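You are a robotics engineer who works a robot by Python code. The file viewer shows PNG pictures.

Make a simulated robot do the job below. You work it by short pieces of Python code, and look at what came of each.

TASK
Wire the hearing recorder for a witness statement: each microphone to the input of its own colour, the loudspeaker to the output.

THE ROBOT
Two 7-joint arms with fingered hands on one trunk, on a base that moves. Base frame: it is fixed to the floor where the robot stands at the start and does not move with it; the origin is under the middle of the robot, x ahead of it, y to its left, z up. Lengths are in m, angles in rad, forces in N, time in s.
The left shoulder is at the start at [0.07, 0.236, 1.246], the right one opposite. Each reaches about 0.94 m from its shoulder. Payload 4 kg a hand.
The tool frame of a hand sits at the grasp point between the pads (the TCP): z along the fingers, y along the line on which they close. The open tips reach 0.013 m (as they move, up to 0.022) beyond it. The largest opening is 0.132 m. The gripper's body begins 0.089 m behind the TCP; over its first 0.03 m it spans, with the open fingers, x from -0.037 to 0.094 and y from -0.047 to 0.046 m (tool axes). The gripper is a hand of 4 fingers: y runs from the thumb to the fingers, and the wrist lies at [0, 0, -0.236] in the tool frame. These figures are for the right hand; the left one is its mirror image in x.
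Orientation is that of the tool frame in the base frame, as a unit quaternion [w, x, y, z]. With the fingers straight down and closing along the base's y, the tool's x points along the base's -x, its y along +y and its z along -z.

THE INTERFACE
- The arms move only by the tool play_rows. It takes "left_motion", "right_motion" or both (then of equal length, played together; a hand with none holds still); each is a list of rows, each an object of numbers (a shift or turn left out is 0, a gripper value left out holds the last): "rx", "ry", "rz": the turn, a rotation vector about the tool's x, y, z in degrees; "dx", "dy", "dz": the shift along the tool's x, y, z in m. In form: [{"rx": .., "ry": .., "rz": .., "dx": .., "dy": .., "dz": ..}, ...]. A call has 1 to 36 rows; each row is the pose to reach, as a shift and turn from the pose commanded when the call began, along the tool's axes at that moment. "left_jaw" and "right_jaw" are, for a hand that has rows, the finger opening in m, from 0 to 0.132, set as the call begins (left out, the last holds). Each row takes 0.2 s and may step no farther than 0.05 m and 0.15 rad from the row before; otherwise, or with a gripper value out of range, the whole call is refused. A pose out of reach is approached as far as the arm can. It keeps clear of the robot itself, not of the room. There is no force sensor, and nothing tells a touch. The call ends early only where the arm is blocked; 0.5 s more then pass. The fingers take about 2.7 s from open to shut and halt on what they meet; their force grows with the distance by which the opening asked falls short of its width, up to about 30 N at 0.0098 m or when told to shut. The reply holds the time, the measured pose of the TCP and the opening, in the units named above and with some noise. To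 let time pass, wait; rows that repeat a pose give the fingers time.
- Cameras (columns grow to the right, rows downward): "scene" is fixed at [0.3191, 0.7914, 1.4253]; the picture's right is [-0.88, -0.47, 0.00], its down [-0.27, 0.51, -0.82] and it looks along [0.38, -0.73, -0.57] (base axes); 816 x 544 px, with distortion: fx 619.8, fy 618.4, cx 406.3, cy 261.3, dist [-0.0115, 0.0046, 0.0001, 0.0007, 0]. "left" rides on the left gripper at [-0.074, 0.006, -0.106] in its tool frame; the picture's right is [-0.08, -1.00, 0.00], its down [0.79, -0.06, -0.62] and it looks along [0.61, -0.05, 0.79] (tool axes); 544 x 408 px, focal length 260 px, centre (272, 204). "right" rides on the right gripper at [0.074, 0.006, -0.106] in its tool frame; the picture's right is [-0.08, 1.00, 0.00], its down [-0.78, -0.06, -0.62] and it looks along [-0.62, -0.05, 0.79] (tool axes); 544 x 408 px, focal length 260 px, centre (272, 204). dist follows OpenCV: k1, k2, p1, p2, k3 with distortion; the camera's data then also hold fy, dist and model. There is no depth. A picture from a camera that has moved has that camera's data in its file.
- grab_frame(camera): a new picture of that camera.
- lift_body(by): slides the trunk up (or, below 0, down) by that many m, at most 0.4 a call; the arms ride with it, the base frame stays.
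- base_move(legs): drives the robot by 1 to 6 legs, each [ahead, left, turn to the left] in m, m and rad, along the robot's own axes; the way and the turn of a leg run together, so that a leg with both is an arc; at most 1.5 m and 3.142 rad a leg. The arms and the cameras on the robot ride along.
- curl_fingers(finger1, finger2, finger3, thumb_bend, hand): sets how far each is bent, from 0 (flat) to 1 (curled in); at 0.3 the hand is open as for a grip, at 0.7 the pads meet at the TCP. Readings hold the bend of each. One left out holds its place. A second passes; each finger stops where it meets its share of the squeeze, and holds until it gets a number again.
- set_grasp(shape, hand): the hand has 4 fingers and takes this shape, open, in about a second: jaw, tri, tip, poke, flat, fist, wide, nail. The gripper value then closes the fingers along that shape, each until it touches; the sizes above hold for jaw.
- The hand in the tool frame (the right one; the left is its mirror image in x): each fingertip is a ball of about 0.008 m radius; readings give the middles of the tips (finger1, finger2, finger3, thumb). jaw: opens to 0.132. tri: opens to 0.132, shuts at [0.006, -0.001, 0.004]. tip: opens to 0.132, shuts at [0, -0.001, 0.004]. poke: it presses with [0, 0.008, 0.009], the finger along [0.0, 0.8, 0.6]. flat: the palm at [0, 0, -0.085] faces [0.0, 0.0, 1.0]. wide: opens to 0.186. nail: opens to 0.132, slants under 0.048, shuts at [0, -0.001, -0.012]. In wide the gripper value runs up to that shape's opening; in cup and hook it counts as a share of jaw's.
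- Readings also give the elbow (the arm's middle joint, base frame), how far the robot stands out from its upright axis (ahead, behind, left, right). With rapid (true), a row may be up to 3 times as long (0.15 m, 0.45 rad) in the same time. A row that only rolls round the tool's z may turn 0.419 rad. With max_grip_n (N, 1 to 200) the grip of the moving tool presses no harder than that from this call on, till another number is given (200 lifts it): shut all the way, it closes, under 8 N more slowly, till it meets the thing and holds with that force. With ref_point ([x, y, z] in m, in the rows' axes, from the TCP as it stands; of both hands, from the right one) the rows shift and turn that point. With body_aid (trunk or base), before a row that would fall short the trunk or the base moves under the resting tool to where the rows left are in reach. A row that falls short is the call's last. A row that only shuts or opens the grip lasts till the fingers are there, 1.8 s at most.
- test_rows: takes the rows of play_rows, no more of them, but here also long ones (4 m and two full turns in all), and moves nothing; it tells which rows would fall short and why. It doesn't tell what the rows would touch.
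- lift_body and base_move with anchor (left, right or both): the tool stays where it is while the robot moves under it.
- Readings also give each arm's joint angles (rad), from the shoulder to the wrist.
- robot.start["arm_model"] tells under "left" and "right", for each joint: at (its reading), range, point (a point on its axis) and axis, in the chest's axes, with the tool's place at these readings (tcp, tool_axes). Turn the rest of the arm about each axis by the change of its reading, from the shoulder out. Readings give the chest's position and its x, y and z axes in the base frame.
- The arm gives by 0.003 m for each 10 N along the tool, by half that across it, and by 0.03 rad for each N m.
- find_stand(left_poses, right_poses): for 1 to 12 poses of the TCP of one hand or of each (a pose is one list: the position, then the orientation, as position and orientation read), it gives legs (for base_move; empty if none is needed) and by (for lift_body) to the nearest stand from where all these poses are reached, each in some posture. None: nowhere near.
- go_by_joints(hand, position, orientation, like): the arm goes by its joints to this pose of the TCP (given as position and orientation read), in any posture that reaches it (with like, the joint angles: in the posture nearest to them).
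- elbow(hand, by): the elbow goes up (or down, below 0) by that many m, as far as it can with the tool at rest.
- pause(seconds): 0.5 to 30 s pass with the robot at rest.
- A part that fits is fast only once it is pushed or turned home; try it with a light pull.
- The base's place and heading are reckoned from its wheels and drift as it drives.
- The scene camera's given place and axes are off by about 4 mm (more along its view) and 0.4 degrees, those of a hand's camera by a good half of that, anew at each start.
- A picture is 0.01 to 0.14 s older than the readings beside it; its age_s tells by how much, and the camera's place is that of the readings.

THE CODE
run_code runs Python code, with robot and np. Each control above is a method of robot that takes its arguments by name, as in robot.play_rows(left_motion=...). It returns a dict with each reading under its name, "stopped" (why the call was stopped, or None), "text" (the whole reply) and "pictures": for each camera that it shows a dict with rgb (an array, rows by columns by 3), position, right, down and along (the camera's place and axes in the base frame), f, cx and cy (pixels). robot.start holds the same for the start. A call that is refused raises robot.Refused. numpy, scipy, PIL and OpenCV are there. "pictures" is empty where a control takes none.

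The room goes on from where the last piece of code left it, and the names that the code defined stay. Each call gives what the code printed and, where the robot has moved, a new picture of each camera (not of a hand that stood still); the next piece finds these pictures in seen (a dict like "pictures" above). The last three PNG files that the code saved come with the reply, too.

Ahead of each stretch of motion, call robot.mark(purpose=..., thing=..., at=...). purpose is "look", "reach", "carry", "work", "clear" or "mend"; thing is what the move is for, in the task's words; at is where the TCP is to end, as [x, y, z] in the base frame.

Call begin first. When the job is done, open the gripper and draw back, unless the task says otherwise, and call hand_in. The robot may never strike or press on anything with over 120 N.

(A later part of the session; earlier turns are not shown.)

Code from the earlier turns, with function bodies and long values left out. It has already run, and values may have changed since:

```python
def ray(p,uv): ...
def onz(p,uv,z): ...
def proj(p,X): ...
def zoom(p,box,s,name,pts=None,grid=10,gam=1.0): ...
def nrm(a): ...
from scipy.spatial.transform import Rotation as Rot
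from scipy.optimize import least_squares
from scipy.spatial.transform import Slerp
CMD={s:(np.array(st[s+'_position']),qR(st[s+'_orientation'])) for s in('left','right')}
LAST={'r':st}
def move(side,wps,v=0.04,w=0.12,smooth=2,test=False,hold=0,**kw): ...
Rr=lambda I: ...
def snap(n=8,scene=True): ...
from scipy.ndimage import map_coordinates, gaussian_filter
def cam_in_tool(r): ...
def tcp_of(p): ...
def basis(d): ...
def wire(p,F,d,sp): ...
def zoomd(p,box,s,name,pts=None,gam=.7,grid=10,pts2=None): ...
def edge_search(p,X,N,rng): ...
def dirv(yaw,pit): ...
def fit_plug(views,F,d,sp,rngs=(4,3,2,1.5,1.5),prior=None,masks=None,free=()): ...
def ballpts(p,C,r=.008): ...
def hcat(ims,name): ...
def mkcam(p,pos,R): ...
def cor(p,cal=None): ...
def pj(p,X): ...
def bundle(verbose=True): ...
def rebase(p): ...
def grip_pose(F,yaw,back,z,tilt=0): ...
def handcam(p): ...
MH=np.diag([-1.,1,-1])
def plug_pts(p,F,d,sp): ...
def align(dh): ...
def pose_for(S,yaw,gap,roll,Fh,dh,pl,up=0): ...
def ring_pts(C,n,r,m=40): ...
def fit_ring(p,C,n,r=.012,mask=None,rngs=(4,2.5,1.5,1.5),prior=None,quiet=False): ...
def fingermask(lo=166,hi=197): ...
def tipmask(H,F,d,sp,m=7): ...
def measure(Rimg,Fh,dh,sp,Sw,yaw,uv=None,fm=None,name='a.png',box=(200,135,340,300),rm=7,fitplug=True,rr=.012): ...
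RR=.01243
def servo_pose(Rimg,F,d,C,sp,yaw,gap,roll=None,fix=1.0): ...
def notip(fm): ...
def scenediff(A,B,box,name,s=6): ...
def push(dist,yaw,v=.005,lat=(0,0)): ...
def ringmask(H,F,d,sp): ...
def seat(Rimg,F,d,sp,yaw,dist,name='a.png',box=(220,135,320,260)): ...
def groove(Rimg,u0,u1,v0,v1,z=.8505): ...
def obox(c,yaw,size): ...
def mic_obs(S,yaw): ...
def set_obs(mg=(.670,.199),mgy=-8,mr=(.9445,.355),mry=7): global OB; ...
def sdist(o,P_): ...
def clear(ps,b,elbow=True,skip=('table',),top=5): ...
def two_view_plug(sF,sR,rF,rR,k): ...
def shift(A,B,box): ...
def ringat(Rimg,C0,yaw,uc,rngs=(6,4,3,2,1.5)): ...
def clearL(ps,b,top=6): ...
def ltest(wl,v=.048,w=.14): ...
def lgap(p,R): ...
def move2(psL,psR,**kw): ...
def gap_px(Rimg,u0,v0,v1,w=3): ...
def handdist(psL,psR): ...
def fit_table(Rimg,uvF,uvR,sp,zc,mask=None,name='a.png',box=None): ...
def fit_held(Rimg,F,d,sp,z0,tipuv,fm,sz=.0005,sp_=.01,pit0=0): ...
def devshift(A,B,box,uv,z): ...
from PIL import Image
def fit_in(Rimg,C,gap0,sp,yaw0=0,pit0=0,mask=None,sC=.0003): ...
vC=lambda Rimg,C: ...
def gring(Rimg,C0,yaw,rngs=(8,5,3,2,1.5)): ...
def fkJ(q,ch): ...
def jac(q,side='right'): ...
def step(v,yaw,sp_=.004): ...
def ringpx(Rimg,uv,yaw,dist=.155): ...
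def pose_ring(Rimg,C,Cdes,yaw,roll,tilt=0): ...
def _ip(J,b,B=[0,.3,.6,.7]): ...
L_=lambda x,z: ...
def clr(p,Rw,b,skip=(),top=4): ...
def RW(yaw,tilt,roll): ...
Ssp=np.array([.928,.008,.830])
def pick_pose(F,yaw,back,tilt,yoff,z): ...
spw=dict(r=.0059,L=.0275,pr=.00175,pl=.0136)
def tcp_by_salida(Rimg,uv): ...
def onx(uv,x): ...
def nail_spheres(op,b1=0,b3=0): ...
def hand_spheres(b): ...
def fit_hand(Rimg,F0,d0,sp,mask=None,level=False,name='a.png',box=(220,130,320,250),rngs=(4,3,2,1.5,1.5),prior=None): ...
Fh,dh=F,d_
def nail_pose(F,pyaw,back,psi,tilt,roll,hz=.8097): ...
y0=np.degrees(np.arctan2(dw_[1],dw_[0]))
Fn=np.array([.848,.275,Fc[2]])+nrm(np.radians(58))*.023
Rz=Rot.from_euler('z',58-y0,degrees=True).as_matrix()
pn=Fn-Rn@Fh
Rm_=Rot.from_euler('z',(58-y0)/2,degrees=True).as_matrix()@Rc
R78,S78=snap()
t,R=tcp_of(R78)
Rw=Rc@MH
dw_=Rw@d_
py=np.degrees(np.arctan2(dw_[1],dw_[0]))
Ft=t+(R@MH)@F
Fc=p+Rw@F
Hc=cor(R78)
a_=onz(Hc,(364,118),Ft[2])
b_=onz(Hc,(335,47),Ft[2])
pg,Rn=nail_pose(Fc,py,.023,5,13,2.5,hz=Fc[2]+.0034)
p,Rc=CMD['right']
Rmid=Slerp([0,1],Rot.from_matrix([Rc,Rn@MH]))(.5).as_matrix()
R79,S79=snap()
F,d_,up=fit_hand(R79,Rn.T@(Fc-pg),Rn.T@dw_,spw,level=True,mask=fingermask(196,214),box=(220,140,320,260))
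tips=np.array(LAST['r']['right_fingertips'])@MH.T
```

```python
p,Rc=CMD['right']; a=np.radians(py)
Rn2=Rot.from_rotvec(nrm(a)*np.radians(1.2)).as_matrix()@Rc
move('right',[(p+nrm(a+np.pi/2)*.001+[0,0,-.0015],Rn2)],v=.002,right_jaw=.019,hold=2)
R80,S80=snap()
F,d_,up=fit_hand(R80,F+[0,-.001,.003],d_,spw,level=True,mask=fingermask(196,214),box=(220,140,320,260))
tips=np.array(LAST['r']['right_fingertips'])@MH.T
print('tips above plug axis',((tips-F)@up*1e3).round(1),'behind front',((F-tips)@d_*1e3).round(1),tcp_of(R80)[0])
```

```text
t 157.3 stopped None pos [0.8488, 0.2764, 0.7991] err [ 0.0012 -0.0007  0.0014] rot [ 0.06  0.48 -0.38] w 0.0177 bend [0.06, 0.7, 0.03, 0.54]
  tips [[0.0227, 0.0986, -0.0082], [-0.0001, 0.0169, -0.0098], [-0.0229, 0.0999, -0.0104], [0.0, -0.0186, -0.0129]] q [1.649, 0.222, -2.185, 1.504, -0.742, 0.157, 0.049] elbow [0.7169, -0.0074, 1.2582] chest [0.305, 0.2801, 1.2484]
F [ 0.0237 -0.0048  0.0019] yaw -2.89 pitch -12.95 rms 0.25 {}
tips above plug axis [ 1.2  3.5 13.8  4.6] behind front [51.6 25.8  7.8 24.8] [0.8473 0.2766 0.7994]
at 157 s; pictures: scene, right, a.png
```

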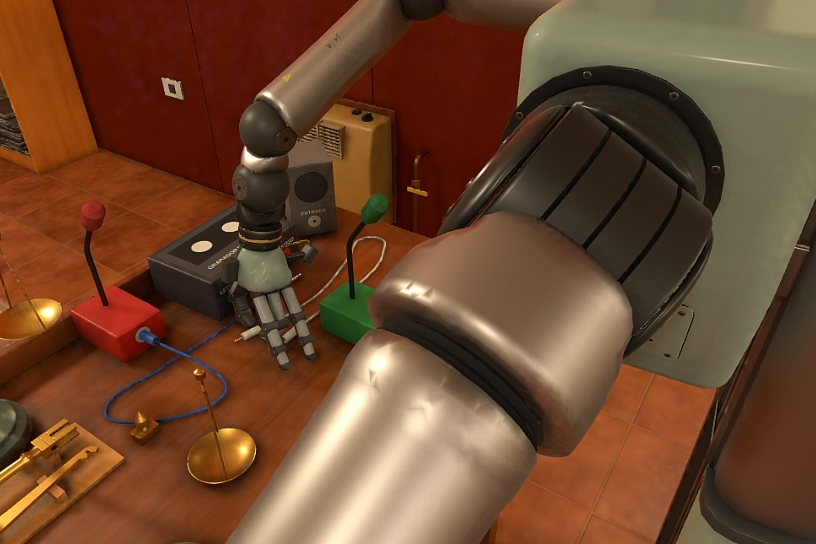

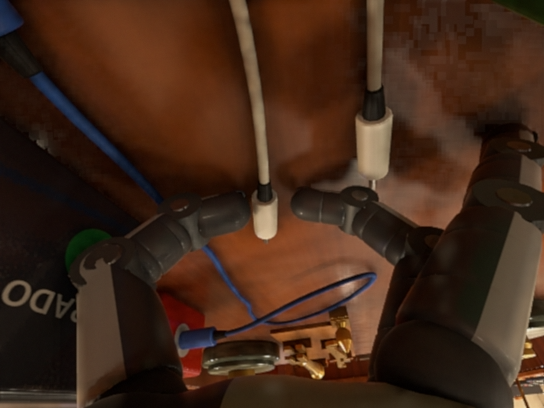

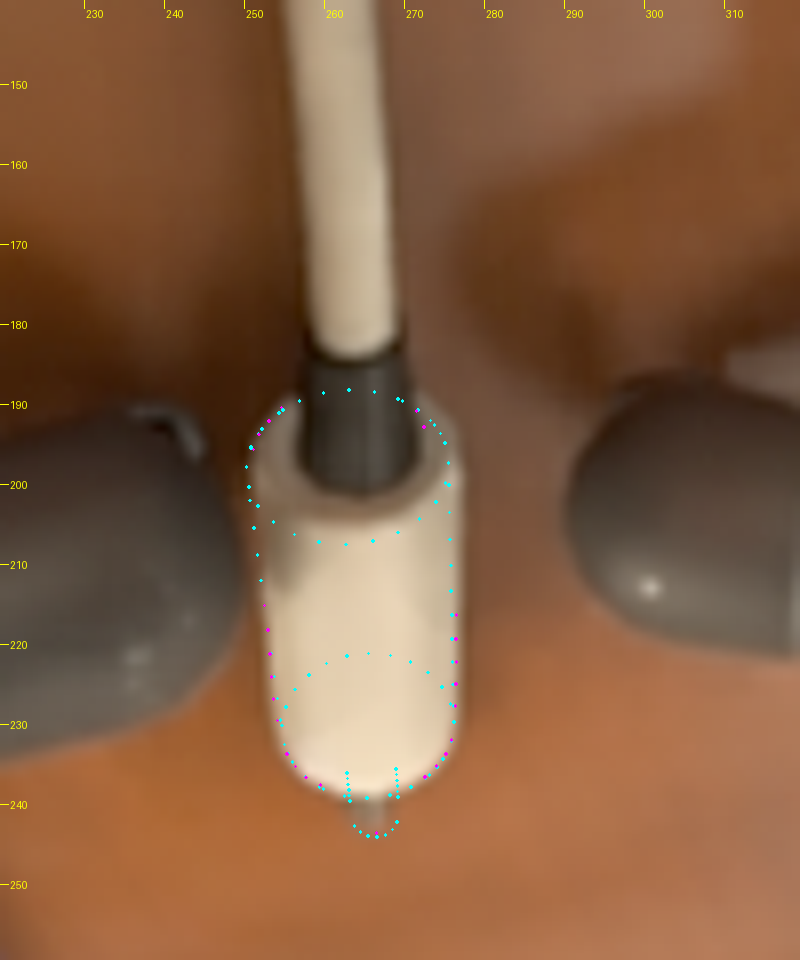

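```python
move('right',[CMD['right']],right_jaw=0.0,max_grip_n=5)
R81=snap(scene=False)
p,R=CMD['right']
robot.mark(purpose='carry',thing='white plug to the loudspeaker',at=[.911,.024,.823])
move('right',[(p+[0,0,.016],R)],v=.008)
R82,S82=snap()
ims=[Image.fromarray(Ri['rgb']).crop((220,150,320,260)).resize((700,770),Image.BICUBIC) for Ri in (R81,R82)]; hcat(ims,'b.png')
```

```text
t 158.6 stopped None pos [0.8475, 0.275, 0.7984] err [-0.0001 -0.0021  0.0007] rot [ 0.01  0.14 -0.26] w 0.0074 bend [0.05, 0.74, 0.09, 0.9]
  tips [[0.0227, 0.098, -0.0091], [0.0003, 0.0093, -0.0116], [-0.023, 0.0947, -0.0055], [-0.0003, -0.0152, -0.0132]] q [1.649, 0.223, -2.187, 1.511, -0.738, 0.148, 0.047] elbow [0.7169, -0.0074, 1.2582] chest [0.305, 0.28, 1.2484]
t 159.9 stopped None pos [0.8479, 0.276, 0.8122] err [ 0.0003 -0.0011 -0.0015] rot [-0.1  -0.09 -0.29] w 0.0061 bend [0.2, 0.74, 0.22, 0.9]
  tips [[0.0229, 0.0843, 0.0014], [-0.0003, 0.0097, -0.0108], [-0.0231, 0.0817, 0.0005], [-0.0003, -0.0152, -0.0132]] q [1.676, 0.236, -2.173, 1.536, -0.761, 0.154, 0.058] elbow [0.7173, -0.0113, 1.2665] chest [0.306, 0.2795, 1.2468]
at 160 s; pictures: scene, right, b.png
```

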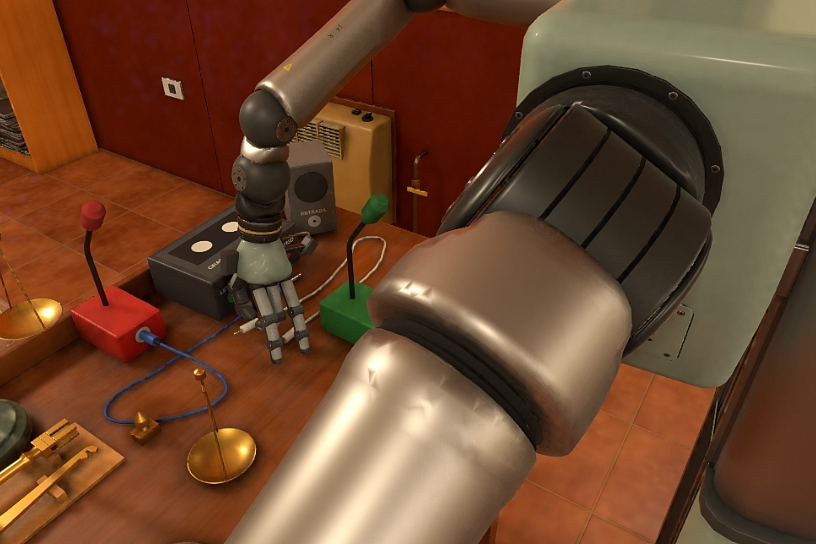

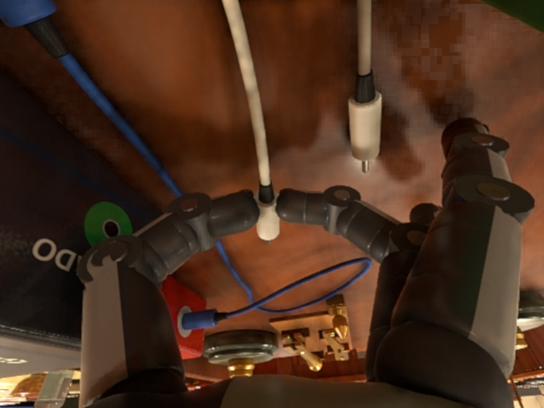

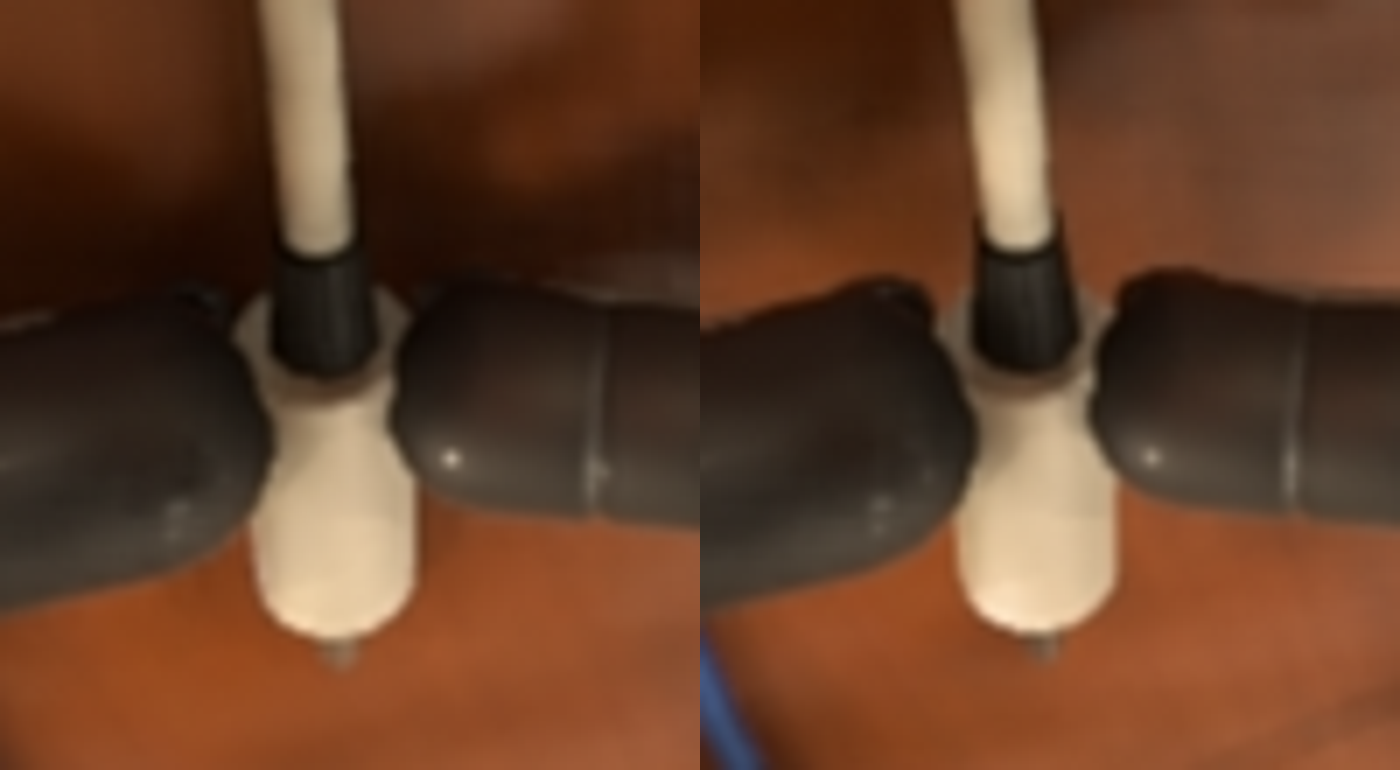

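```python
p,R=CMD['right']
move('right',[(p+[0,0,.008],R)],v=.004,right_jaw=0.0,max_grip_n=20,hold=2)
R83,S83=snap()
def tipmask2(H,tips,r=.0092):
    c=[(proj(H,t_),r*260/((t_-H['position'])@H['along'])) for t_ in tips[[1,3]]]
    def m(e):
        ok=np.ones(len(e),bool)
        for (uv,rp),sg in zip(c,(1,-1)): ok&=(np.linalg.norm(e-uv,axis=1)>rp)&~((sg*(e[:,0]-uv[0])>0)&(np.abs(e[:,1]-uv[1])<rp))
        return ok
    return m
tips=np.array(LAST['r']['right_fingertips'])@MH.T
Fh,dh,up=fit_hand(R83,np.array([.0218,-.004,.004]),dirv(np.radians(-3),np.radians(-13)),spw,mask=tipmask2(handcam(R83),tips),box=(220,150,320,260),rngs=(2,1.5,1.5),prior=lambda F,d:np.array([(d[2]+.225)/.03]))
c=(tips[1]+tips[3])/2; v=c-Fh; print('pinch behind front',-v@dh,'offset',v-dh*(v@dh))
```

```text
t 161.2 stopped None pos [0.8487, 0.2749, 0.8218] err [ 0.0011 -0.0022  0.0001] rot [-0.1  -0.09 -0.29] w 0.0061 bend [0.1, 0.74, 0.09, 0.9]
  tips [[0.0231, 0.0943, -0.0058], [-0.0003, 0.0097, -0.0108], [-0.0225, 0.0949, -0.0058], [-0.0003, -0.0152, -0.0132]] q [1.691, 0.241, -2.164, 1.546, -0.771, 0.161, 0.061] elbow [0.7203, -0.0128, 1.2712] chest [0.3059, 0.2794, 1.2468]
F [ 0.0228 -0.0034  0.0034] yaw -2.41 pitch -13.19 rms 0.23 {}
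pinch behind front 0.023844582092480825 offset [ 0.0007 -0.0004  0.0031]
at 161 s; pictures: scene, right, a.png
```

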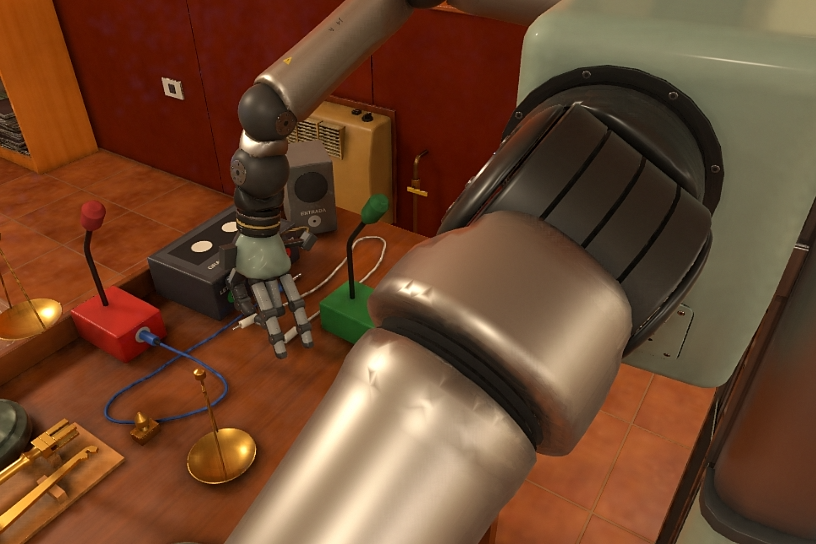

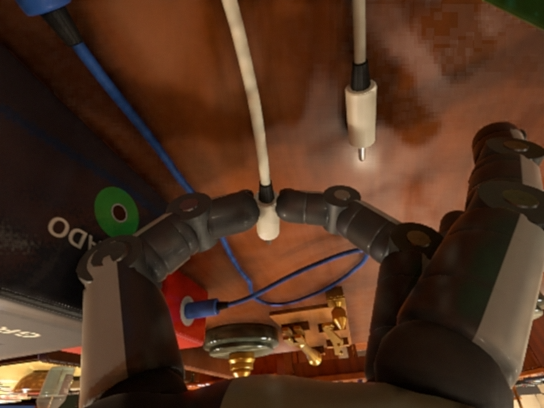

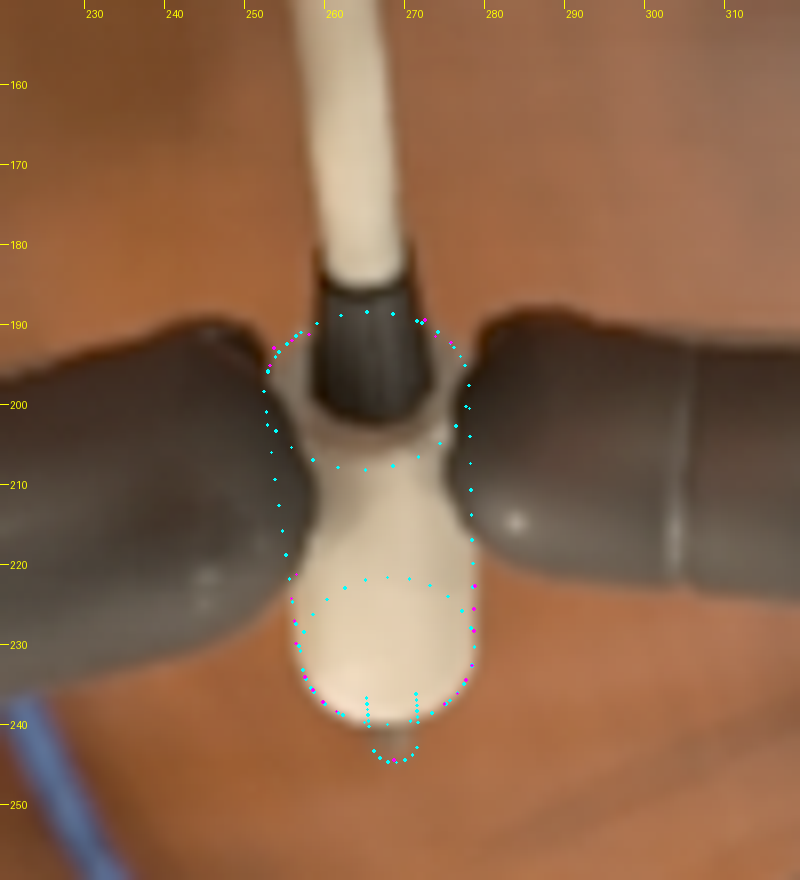

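```python
OB.pop('w2',None); OB['b1']=('cap',np.array([.872,.13,.8075]),np.array([.882,.19,.8075]),.007)
def hand_pose(pos,yaw,roll):
    Rw=Rot.from_euler('ZX',[yaw,roll],degrees=True).as_matrix()@align(dh); return np.array(pos,float),Rw@MH
pp,Rp=pose_for(Ssp,-44,.020,42,Fh,dh,spw['pl']); print(pp)
wps=[hand_pose((.853,.277,.87),66,4),hand_pose((.875,.235,.915),35,10),hand_pose((.888,.15,.925),-8,24),hand_pose((.882,.07,.885),-38,39),(pp+[0,0,.015],Rp),(pp,Rp)]
ps=move('right',wps,v=.035,w=.13,test=True)
clear(ps,['n',.007,.1,.1],top=8,skip=())
for g in(.005,-.0136): print(clr(*(lambda p,R:(p,R@MH))(*pose_for(Ssp,-44,g,42,Fh,dh,spw['pl'])),['n',.007,.1,.1],top=6))
```

```text
[0.8936 0.0517 0.8253]
20 every row is in reach
right fingertips at the last pose, as now bent (base frame): [[0.922, 0.119, 0.887], [0.892, 0.052, 0.839], [0.95, 0.084, 0.897], [0.878, 0.038, 0.824]]
20 [('rec', (0.0035, 'f1', 19)), ('table', (0.0071, 'th', 19)), ('spk', (0.0347, 'box', 19)), ('gbase', (0.0391, 'f1', 0)), ('gneck', (0.0554, 'cam', 1)), ('gneck2', (0.0554, 'cam', 1)), ('ghead', (0.0566, 'cam', 8)), ('b1', (0.0697, 'th', 0))]
[(3.5, 'rec', 'f1'), (7.1, 'table', 'th'), (13.9, 'rec', 'f3'), (19.9, 'spk', 'f3'), (20.1, 'rec', 'f2'), (23.5, 'spk', 'box')]
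[(1.7, 'spk', 'f3'), (3.5, 'rec', 'f1'), (7.1, 'table', 'th'), (12.1, 'spk', 'palm'), (15.2, 'spk', 'box'), (16.3, 'spk', 'th')]
at 161 s; pictures: scene
```

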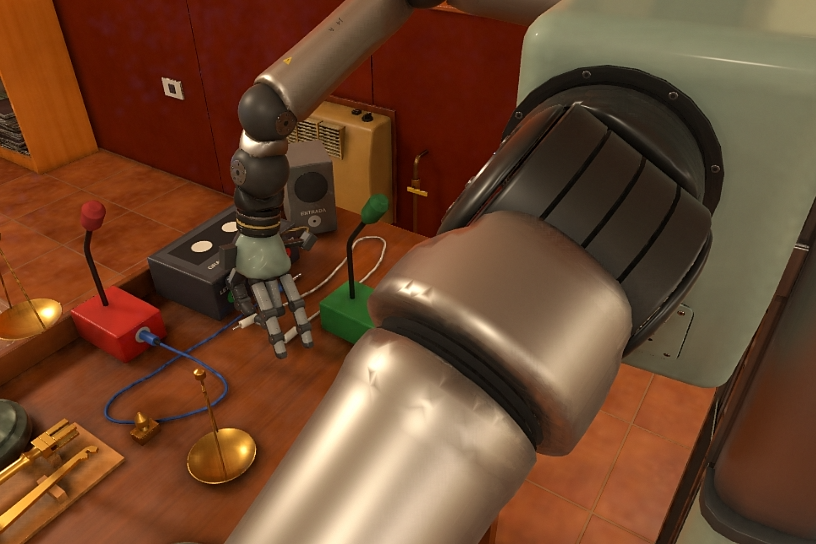

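```python
wps[-1]=(pp+[0,0,.003],Rp)
move('right',wps,v=.035,w=.13)
R84,S84=snap()
zoom(R84,(180,130,380,330),5,'a.png',gam=.7); zoom(S84,(250,130,420,330),5,'b.png',gam=.7)
```

```text
t 166.2 stopped None pos [0.8957, 0.0503, 0.8289] err [ 0.0021 -0.0014  0.0006] rot [ 0.11 -0.44 -0.15] w 0.0032 bend [0.18, 0.74, 0.25, 0.89]
  tips [[0.0226, 0.0863, -0.0011], [0.0004, 0.0094, -0.0102], [-0.0232, 0.0802, 0.0029], [0.0001, -0.0133, -0.0134]] q [1.386, 1.103, -1.993, 1.946, -0.225, -0.426, 1.307] elbow [0.5513, -0.254, 1.1964] chest [0.305, 0.2796, 1.2415]
at 166 s; pictures: scene, right, a.png, b.png
```

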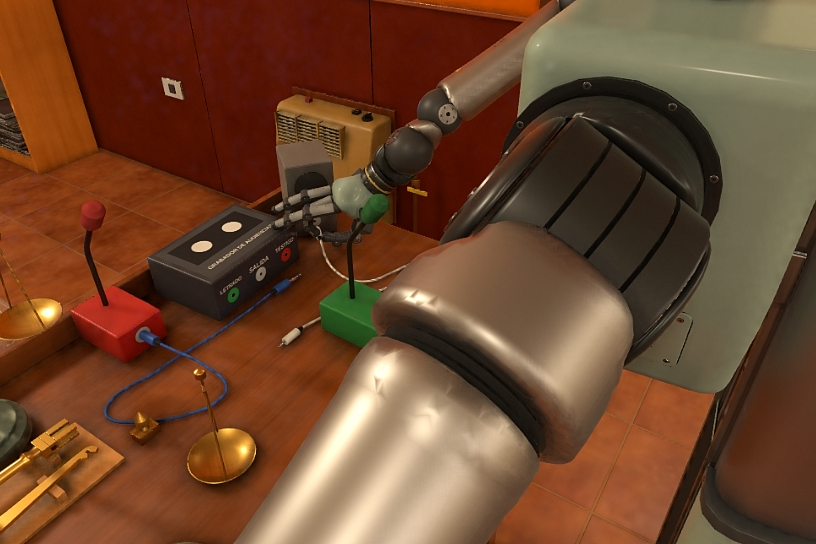

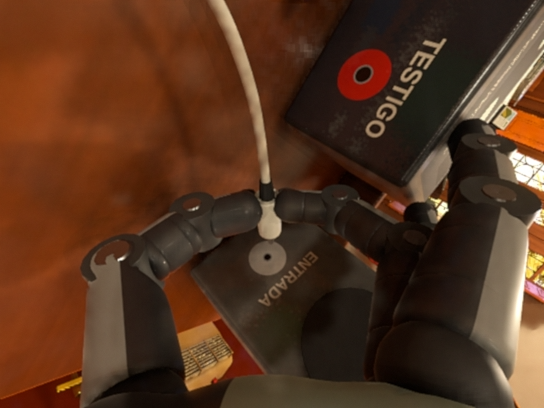

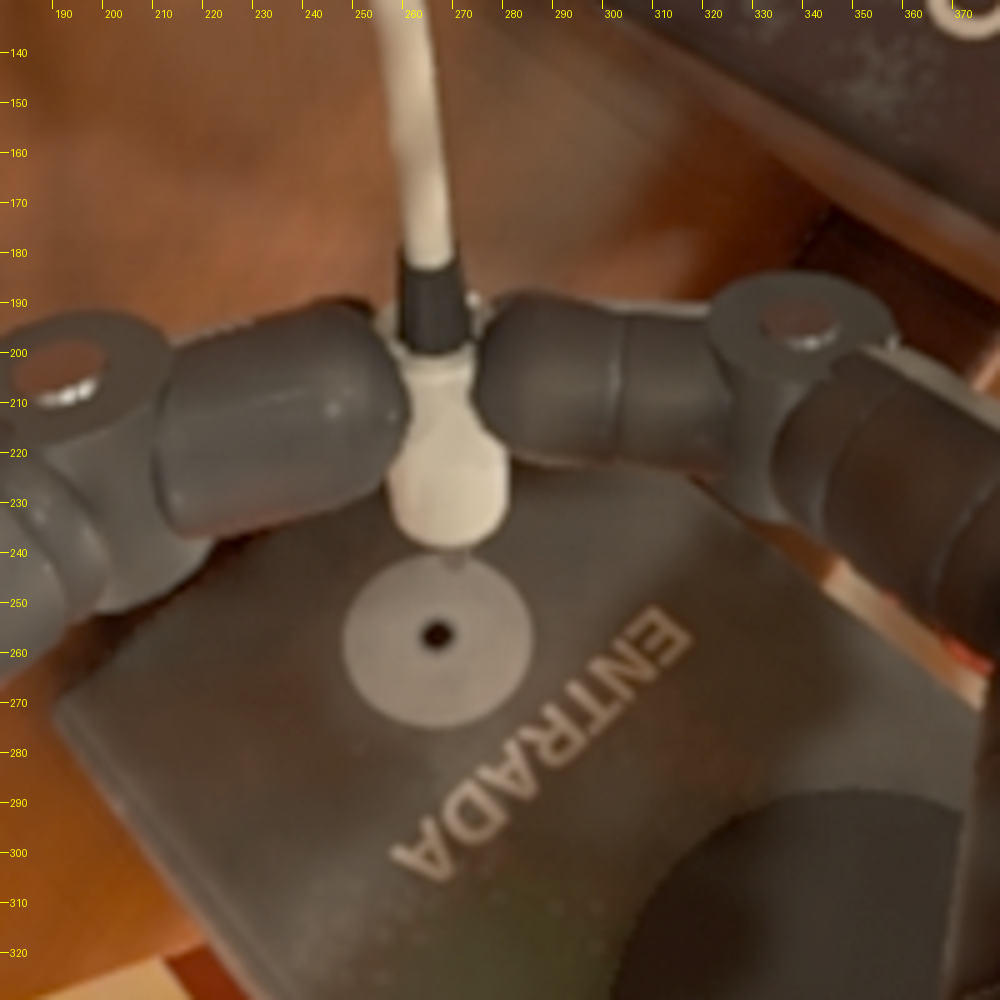

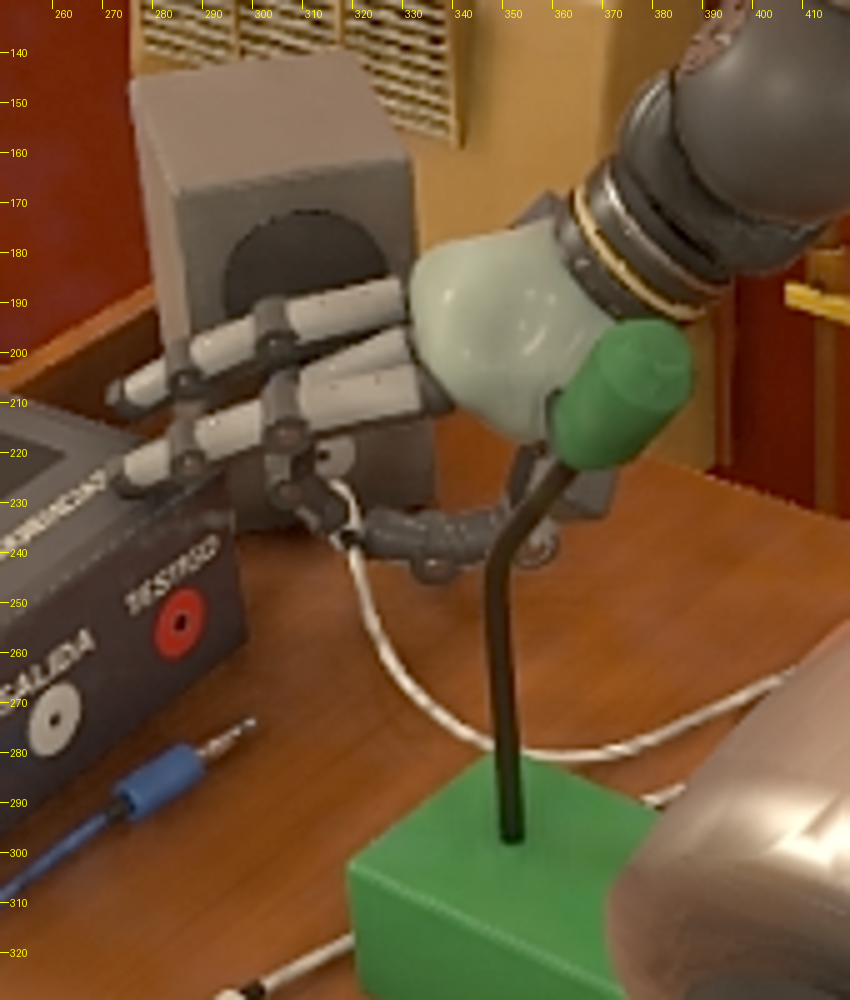

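```python
tips=np.array(LAST['r']['right_fingertips'])@MH.T
H=handcam(R84); t,R=tcp_of(R84); Rw=R@MH; Hc=cor(R84)
C84,e=fit_ring(H,ray(H,(267,257.5))[0]+ray(H,(267,257.5))[1]*.175,Rw.T@nrm(np.radians(-44)),r=RR,mask=lambda e:(e[:,1]>246)|(np.abs(e[:,0]-269)>9)); print('world',t+Rw@C84)
a_,b_=onz(Hc,(190.5,271),.8005),onz(Hc,(216,247.5),.8005); print('bottom edge',a_,b_,np.degrees(np.arctan2(*(b_-a_)[[1,0]]))-90)
b2_=onz(Hc,(292,192),.8005)
def feats(F,d):
    return np.array([proj(H,F+d*(spw['pl']-spw['pr'])),proj(H,F),proj(H,F-d*.0275),proj(H,F-d*.038)])
zoomd(H,(240,170,300,280),10,'a.png',np.r_[wire(H,Fh,dh,spw),feats(Fh,dh),proj(H,ring_pts(C84,Rw.T@nrm(np.radians(-44)),RR)[0]),[proj(H,C84)]])
zoomd(handcam(R79),(240,170,300,280),10,'b.png',np.r_[wire(H,np.array([.0204,-.0044,.0018]),dirv(np.radians(-4.23),np.radians(-12.67)),spw),feats(np.array([.0204,-.0044,.0018]),dirv(np.radians(-4.23),np.radians(-12.67)))])
```

```text
ring [ 0.0574 -0.007  -0.0078] rms 0.05 n 33
world [0.932  0.0042 0.8301]
bottom edge [ 0.9062 -0.029   0.8005] [ 0.9182 -0.0105  0.8005] -32.85456029369712
at 166 s; pictures: a.png, b.png
```

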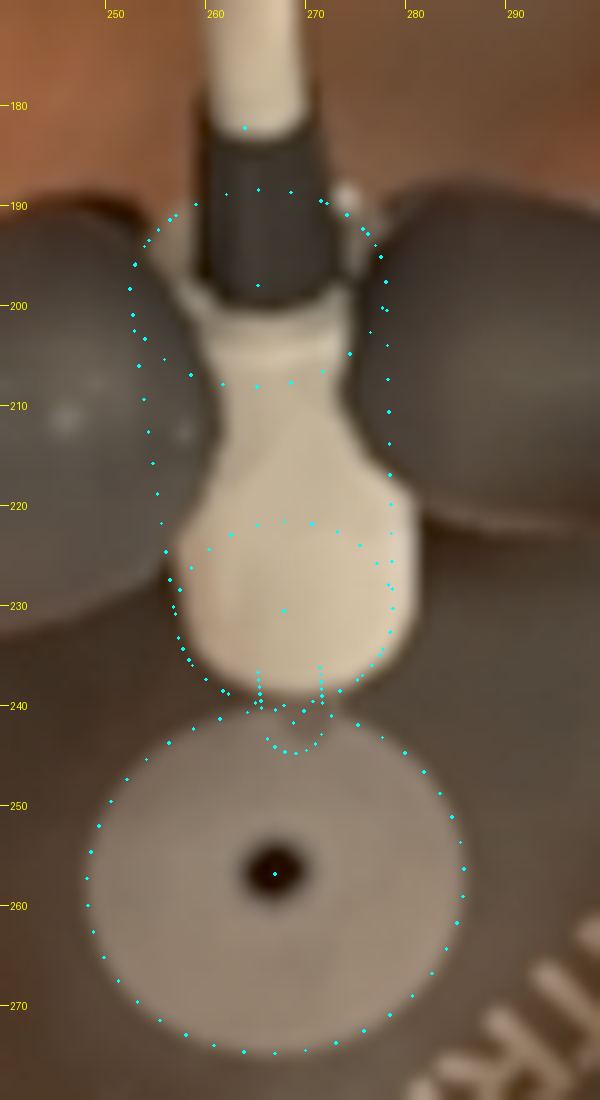

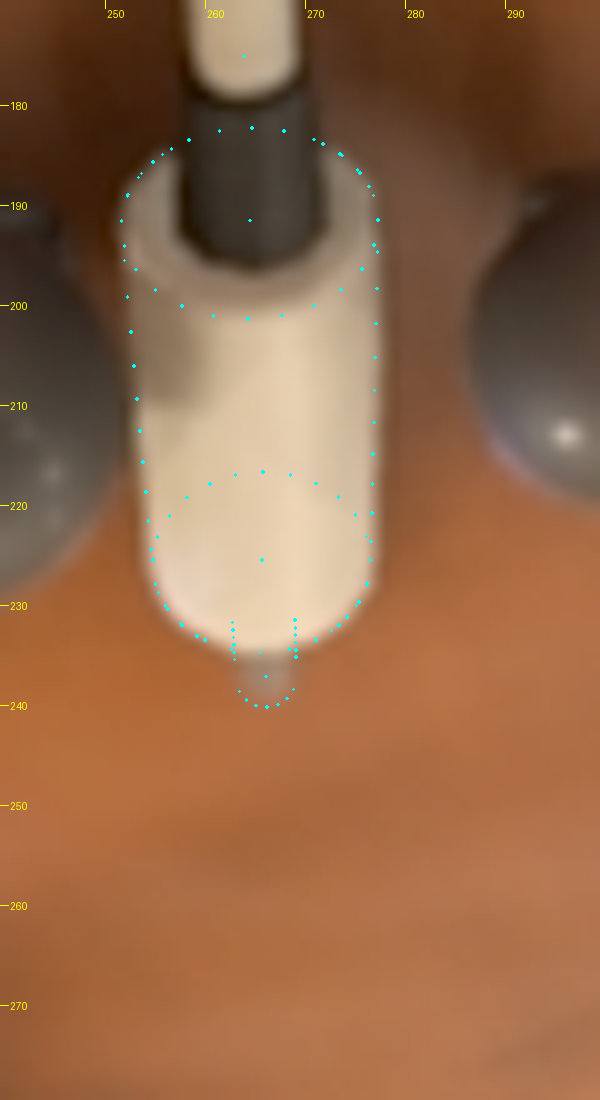

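```python
def vedge(Rimg,u,v0,v1,sign,w=2):
    I=Rimg['rgb'].astype(float)[:,int(round(u))-w:int(round(u))+w+1].mean(1).sum(1); vs=np.arange(v0,v1,.05)
    g=map_coordinates(gaussian_filter(I,.4),[vs],order=3); dg=(g[20:]-g[:-20])*sign; return vs[10:-10][dg.argmax()]
def umid(Rimg,v,u0,u1,sign=1,h=1):
    I=Rimg['rgb'].astype(float)[int(v)-h:int(v)+h+1].mean(0).sum(1); us=np.arange(u0,u1,.05)
    g=map_coordinates(gaussian_filter(I,.4),[us],order=3); dg=(g[20:]-g[:-20])*sign; uu=us[10:-10]; m=len(uu)//2
    a=uu[:m][dg[:m].argmax()]; b=uu[m:][dg[m:].argmin()]; return (a+b)/2,b-a
def wobs(Rimg,uj,vj,uf,vf):
    vj_=vedge(Rimg,uj,vj-3,vj+3,-1); vb_=vedge(Rimg,uj+1,vj+14,vj+20,1); vf_=vedge(Rimg,uf,vf-3,vf+2,-1)
    uj_,_=umid(Rimg,vj_-4,uj-9,uj+9); uf_,wf=umid(Rimg,round(vf_-11),uf-16,uf+16)
    return np.array([vj_,vb_,vf_,uj_,uf_,wf])
def wmodel(H,F,d):
    def low(c,r):
        X,_=ring_pts(c,d,r); return proj(H,X)[:,1].max()
    j=F-d*.038; b=F-d*.0275
    dep=(F-H['position'])@H['along']
    return np.array([low(j,.0021),low(b,.0033),low(F,.0059),proj(H,j-d*.001)[0],proj(H,F-d*.002)[0],2*.0059*260/(dep-.002)])
F79,d79=np.array([.0204,-.0044,.0018]),dirv(np.radians(-4.23),np.radians(-12.67))
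o79=wobs(R79,263.7,179.2,265.4,234.6); bias=o79-wmodel(H,F79,d79); print(o79,bias)
def wfit(Rimg,guess,tips,back=.0238,sb=.0007):
    o=wobs(Rimg,*guess); c=(tips[1]+tips[3])/2
    def f(x):
        F,d=x[:3],dirv(x[3],x[4]); return np.r_[(wmodel(H,F,d)+bias-o)/[.2,.2,.2,.2,.15,.25],((F-c)@d-back)/sb]
    s=least_squares(f,np.r_[Fh,0,-.21],x_scale=[1e-3]*3+[.02]*2); F,d=s.x[:3],dirv(*s.x[3:]); v=c-F
    print('obs',o.round(2),'F',F,'yaw,pitch',np.degrees(s.x[3:]).round(2),'res',s.fun.round(1),'behind',round(-v@d*1e3,1),'off',((v-d*(v@d))*1e3).round(1)); return F,d
wfit(R83,(265,185.3,267,239.8),np.array([[0,0,0],[.0003,.0097,.0108],[0,0,0],[.0003,-.0152,.0132]]))
Fh,dh=wfit(R84,(265.6,183.3,269.4,239),tips)
print(proj(H,Fh+dh*(spw['pl']-spw['pr'])))
n=Rw.T@nrm(np.radians(-44.3)); tip=Fh+dh*spw['pl']; v=C84-tip; print('gap',v@n,'side',v-n*(v@n),'n',n,'d',dh)
```

```text
[178.75 196.8  234.6  263.95 265.6   22.6 ] [ 0.1015 -0.1896 -0.1555  0.1024 -0.0046  0.4792]
obs [185.05 203.05 239.75 265.   267.6   22.4 ] F [ 0.0228 -0.0035  0.0033] yaw,pitch [ -3.23 -12.5 ] res [ 0.8 -1.1  0.3  0.  -0.   0.6  0.1] behind 23.9 off [ 0.7 -0.6  3.5]
obs [182.95 201.05 238.6  265.33 269.28  23.25] F [ 0.0216 -0.0024  0.0038] yaw,pitch [ -2.05 -12.33] res [ 0.2 -0.3  0.2 -0.   0.  -2.  -1.1] behind 23.0 off [ 0.7 -0.3  3.1]
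[270.3992 240.9788]
gap 0.024134303588911263 side [-0.0009 -0.0031 -0.0033] n [ 0.973  -0.0439 -0.2267] d [ 0.9763 -0.035  -0.2136]
at 166 s; pictures: none, as the robot has not moved
```

```python
Fh=np.array([.0221,-.0024,.0033])
pt,Rt=servo_pose(R84,Fh,dh,C84,spw,-44.3,.004,fix=.7); p,R=CMD['right']; print(pt-p)
nS=nrm(np.radians(-44.3))
robot.mark(purpose='work',thing='white plug into the loudspeaker',at=list(map(float,pt+nS*.0176)))
move('right',[(pt-nS*.008,Rt),(pt,Rt)],v=.007,right_jaw=0.0,max_grip_n=22)
R85,S85=snap(12)
tips=np.array(LAST['r']['right_fingertips'])@MH.T
zoom(R85,(235,170,305,275),10,'a.png',gam=.8); zoom(S85,(290,195,350,250),12,'b.png',gam=.7)
```

```text
[ 0.0137 -0.0138 -0.004 ]
t 167.5 stopped None pos [0.9066, 0.0391, 0.8268] err [-0.0006  0.0012  0.0025] rot [-0.01 -0.26  0.14] w 0.002 bend [0.16, 0.74, 0.26, 0.89]
  tips [[0.0242, 0.0884, -0.0018], [0.0004, 0.0094, -0.0102], [-0.0236, 0.0778, 0.0032], [-0.0002, -0.0132, -0.0115]] q [1.386, 1.103, -1.984, 1.89, -0.236, -0.361, 1.299] elbow [0.5516, -0.2538, 1.1952] chest [0.3046, 0.2798, 1.2414]
at 168 s; pictures: scene, right, a.png, b.png
```

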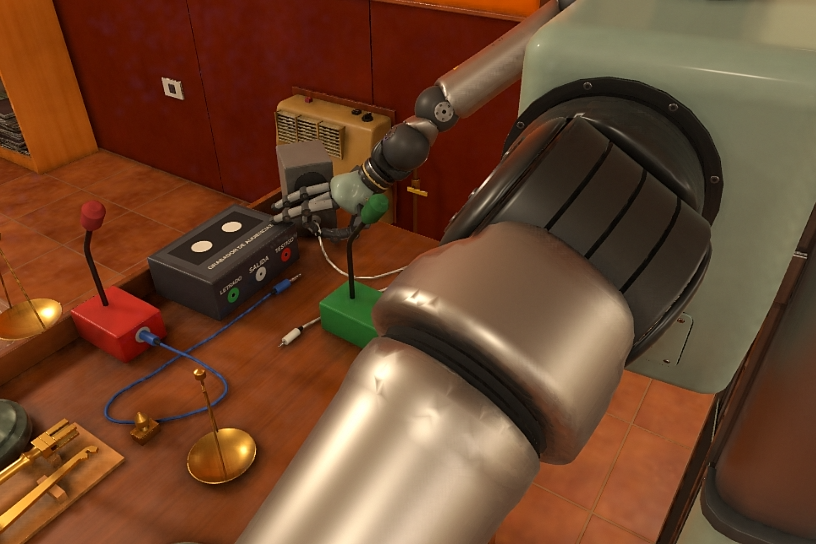

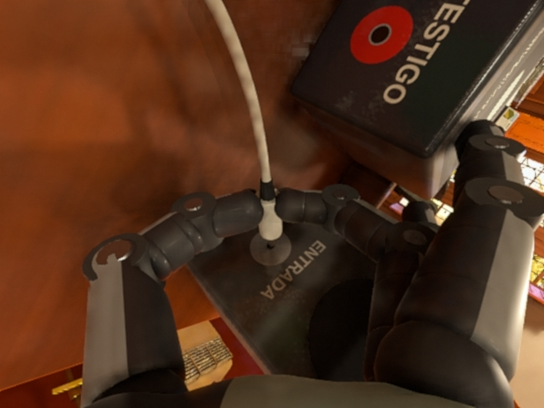

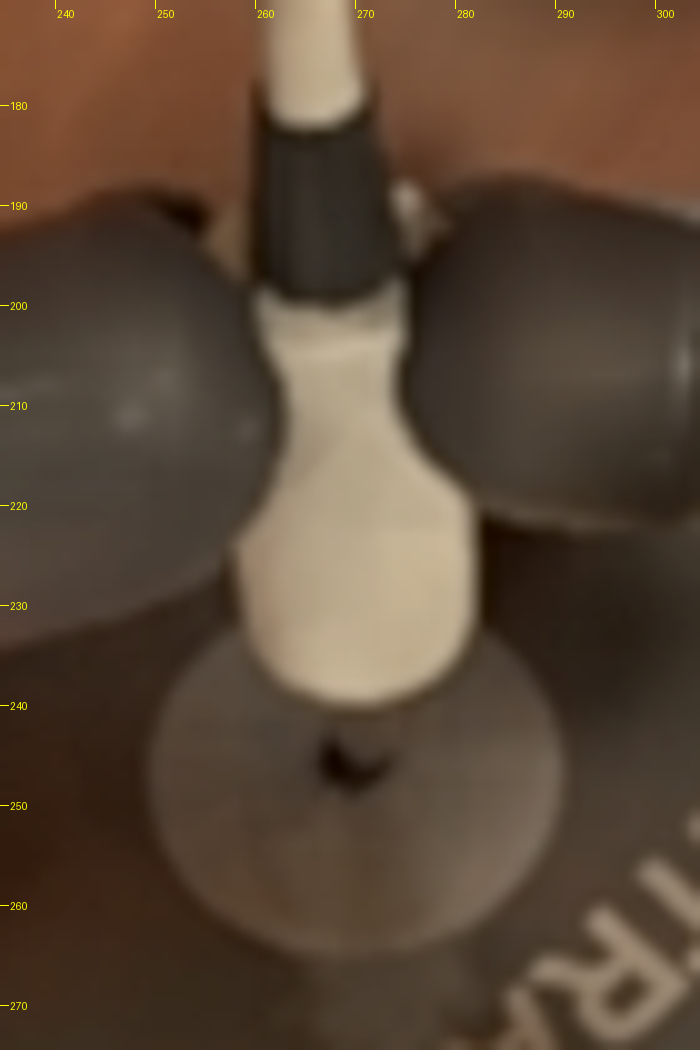

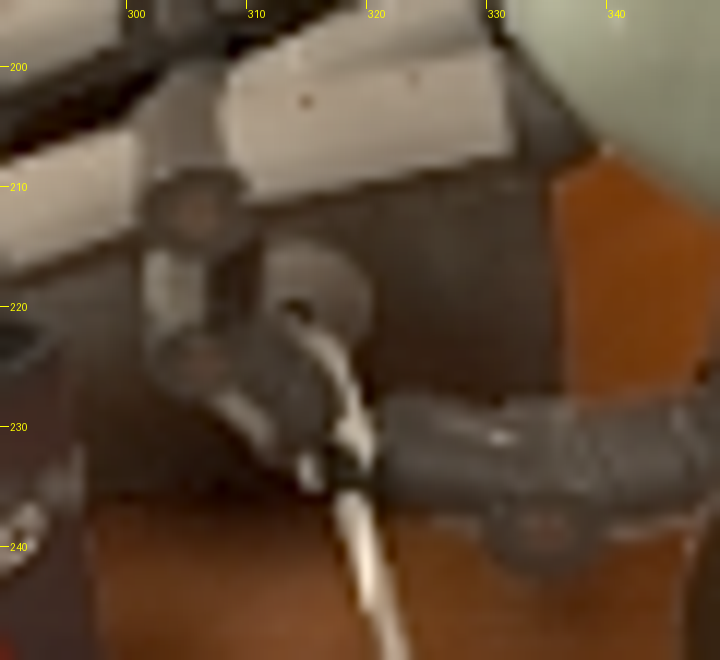

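```python
t,R=tcp_of(R85); Rw=R@MH; n=Rw.T@nS
C85,e=fit_ring(H,ray(H,(270,246.5))[0]+ray(H,(270,246.5))[1]*.158,n,r=RR,mask=lambda e:(e[:,1]>240)|(np.abs(e[:,0]-270)>15)); print('world',t+Rw@C85,proj(H,C85))
F_,d_=wfit(R85,(265.8,182.3,270.3,240),tips,sb=.0004)
print('tip px',proj(H,F_+d_*(spw['pl']-spw['pr'])))
tip=F_+d_*spw['pl']; v=C85-tip; print('gap',v@n,'side',(v-n*(v@n))*1e3,'n',n,'d',d_)
zoomd(H,(250,220,290,270),16,'a.png',np.r_[wire(H,F_,d_,spw),[proj(H,C85)]])
im=R85['rgb'].astype(float)[232:256,258:284].sum(2); Image.fromarray(np.clip((im-im.min())/(300-im.min())*255,0,255).astype(np.uint8)).resize((26*30,24*30),Image.BICUBIC).save('b.png')
```

```text
ring [ 0.0578 -0.0071 -0.0081] rms 0.08 n 39
world [ 0.9449 -0.007   0.8253] [267.0077 256.9579]
obs [181.95 200.5  239.65 266.08 270.35  23.3 ] F [ 0.0225 -0.0019  0.0039] yaw,pitch [-1.62 -9.78] res [ 0.1 -0.2  0.2 -0.   0.  -2.5 -0.8] behind 23.5 off [ 0.5 -0.6  3. ]
tip px [271.5818 242.9583]
gap 0.023596247387754295 side [-1.1713 -3.7625 -4.5399] n [ 0.9755 -0.0431 -0.216 ] d [ 0.9851 -0.0279 -0.1699]
at 168 s; pictures: a.png, b.png
```

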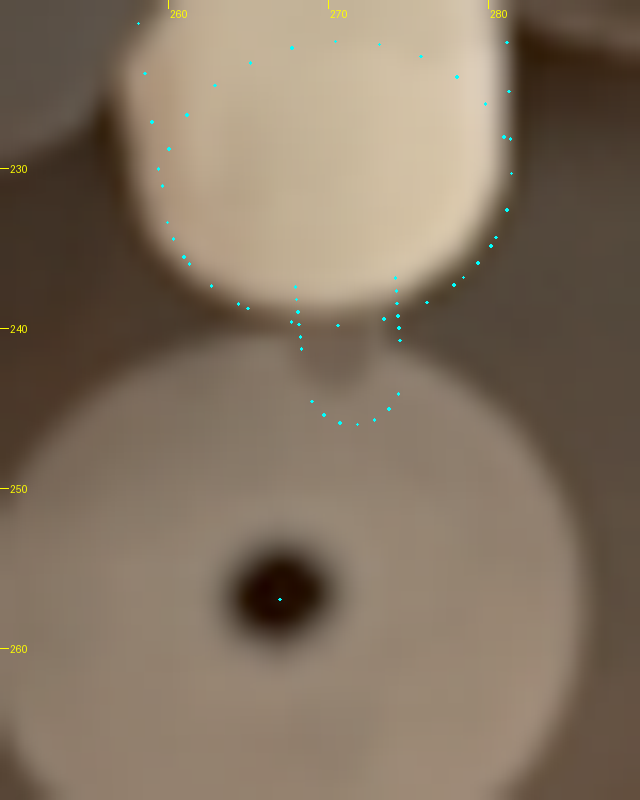

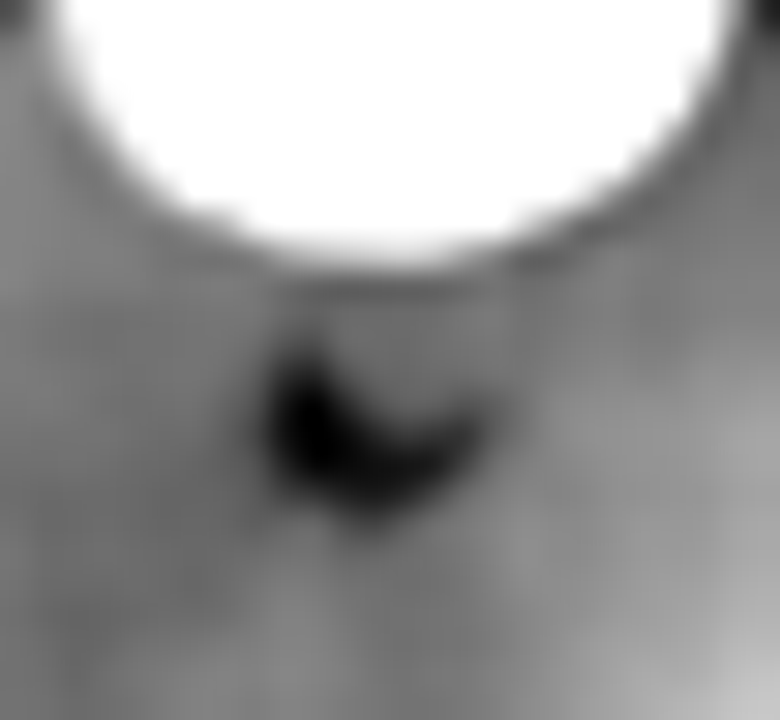

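```python
H=handcam(R85)
C85,e=fit_ring(H,ray(H,(270,246.5))[0]+ray(H,(270,246.5))[1]*.158,n,r=RR,mask=lambda e:(e[:,1]>240)|(np.abs(e[:,0]-270)>15)); print('world',t+Rw@C85,proj(H,C85))
tip=F_+d_*spw['pl']; v=C85-tip; print('gap',v@n,'side',(v-n*(v@n))*1e3)
zoomd(H,(245,220,295,270),16,'a.png',np.r_[wire(H,F_,d_,spw),[proj(H,C85)],proj(H,ring_pts(C85,n,RR)[0])])
```

```text
ring [ 0.0406 -0.0037 -0.0018] rms 0.04 n 29
world [0.932  0.0059 0.8288] [270.0077 246.0456]
gap 0.0053532776490401125 side [-0.5299 -1.1568 -2.1627]
at 168 s; pictures: a.png
```

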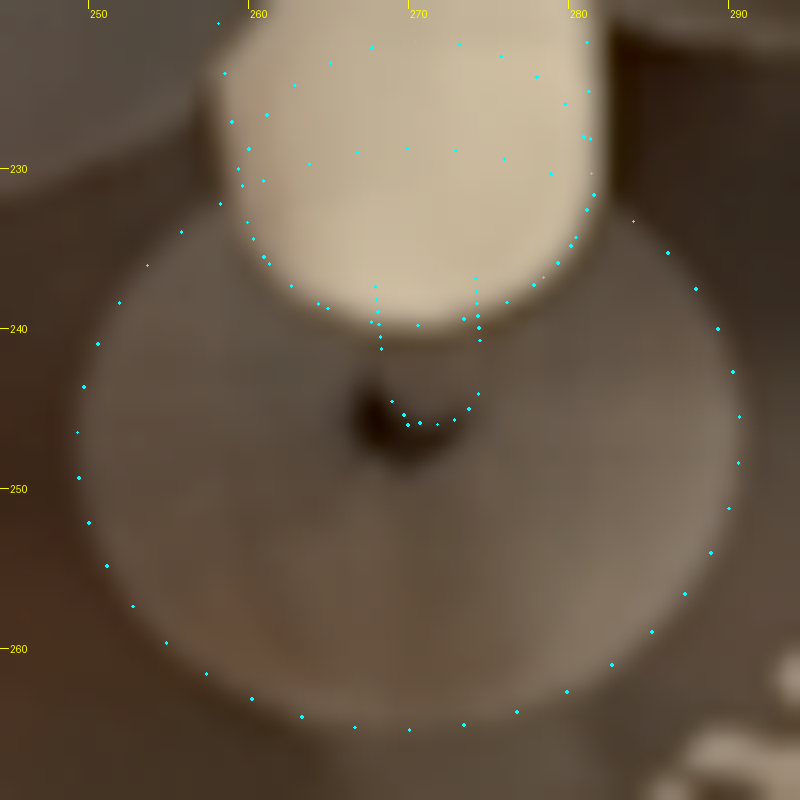

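```python
Fh,dh=F_+np.array([.0003,0,-.0004]),d_
def roll_about(pose,Fh,dh,deg):
    p,R=pose; Rw=R@MH; c=p+Rw@Fh; dR=Rot.from_rotvec(Rw@dh*np.radians(deg)).as_matrix(); return c+dR@(p-c),dR@R
pt,Rt=servo_pose(R85,Fh,dh,C85,spw,-44.3,.002,fix=.5); pt=pt+[0,0,.0012]
pt,Rt=roll_about((pt,Rt),Fh,dh,4)
move('right',[(pt,Rt)],v=.004,w=.05)
R86=snap(12,scene=False)
def wmeasure(Rimg,guess,uvC,name='a.png',dist=.156,yaw=-44.3):
    global H
    tips=np.array(LAST['r']['right_fingertips'])@MH.T
    H=handcam(Rimg); t,R=tcp_of(Rimg); Rw=R@MH; n=Rw.T@nrm(np.radians(yaw)); o,dd=ray(H,uvC)
    C,e=fit_ring(H,o+dd*dist,n,r=RR,mask=lambda e:(e[:,1]>uvC[1]-5)|(np.abs(e[:,0]-uvC[0])>15)); print('world',t+Rw@C,proj(H,C))
    F,d=wfit(Rimg,guess,tips,sb=.0004); F=F+[.0003,0,-.0004]
    v=C-(F+d*spw['pl']); print('gap',round(v@n*1e3,2),'side',((v-n*(v@n))*1e3).round(2),'n',n,'d',d)
    u0,v0=int(uvC[0]),int(uvC[1]); zoomd(H,(u0-28,v0-68,u0+28,v0+24),11,name,np.r_[wire(H,F,d,spw),[proj(H,C)],proj(H,ring_pts(C,n,RR)[0])])
    return F,d,C
F_,d_,C86=wmeasure(R86,(266,182,270.3,239.7),(271,245))
```

```text
t 168.4 stopped None pos [0.909, 0.0356, 0.8256] err [-0.0005 -0.0006  0.001 ] rot [-0.23 -0.08  0.1 ] w 0.002 bend [0.19, 0.74, 0.26, 0.89]
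  tips [[0.0232, 0.0862, 0.0001], [0.0004, 0.0094, -0.0102], [-0.0236, 0.0778, 0.0032], [-0.0002, -0.0121, -0.0124]] q [1.349, 1.126, -1.983, 1.869, -0.145, -0.297, 1.265] elbow [0.5448, -0.2584, 1.1892] chest [0.3048, 0.2796, 1.2414]
ring [ 0.0377 -0.0017  0.0002] rms 0.07 n 29
world [0.9313 0.0059 0.8297] [272.955  245.0636]
obs [180.8  199.95 240.85 266.13 271.25  23.4 ] F [ 0.0227 -0.0014  0.0048] yaw,pitch [-0.9  -7.34] res [ 0.1 -0.1  0.2 -0.   0.  -2.5 -0.8] behind 23.5 off [ 0.5 -0.3  3.5]
gap 1.67 side [-0.41 -0.02 -2.07] n [ 0.9805 -0.0317 -0.1938] d [ 0.9917 -0.0156 -0.1278]
at 168 s; pictures: scene, right, a.png
```

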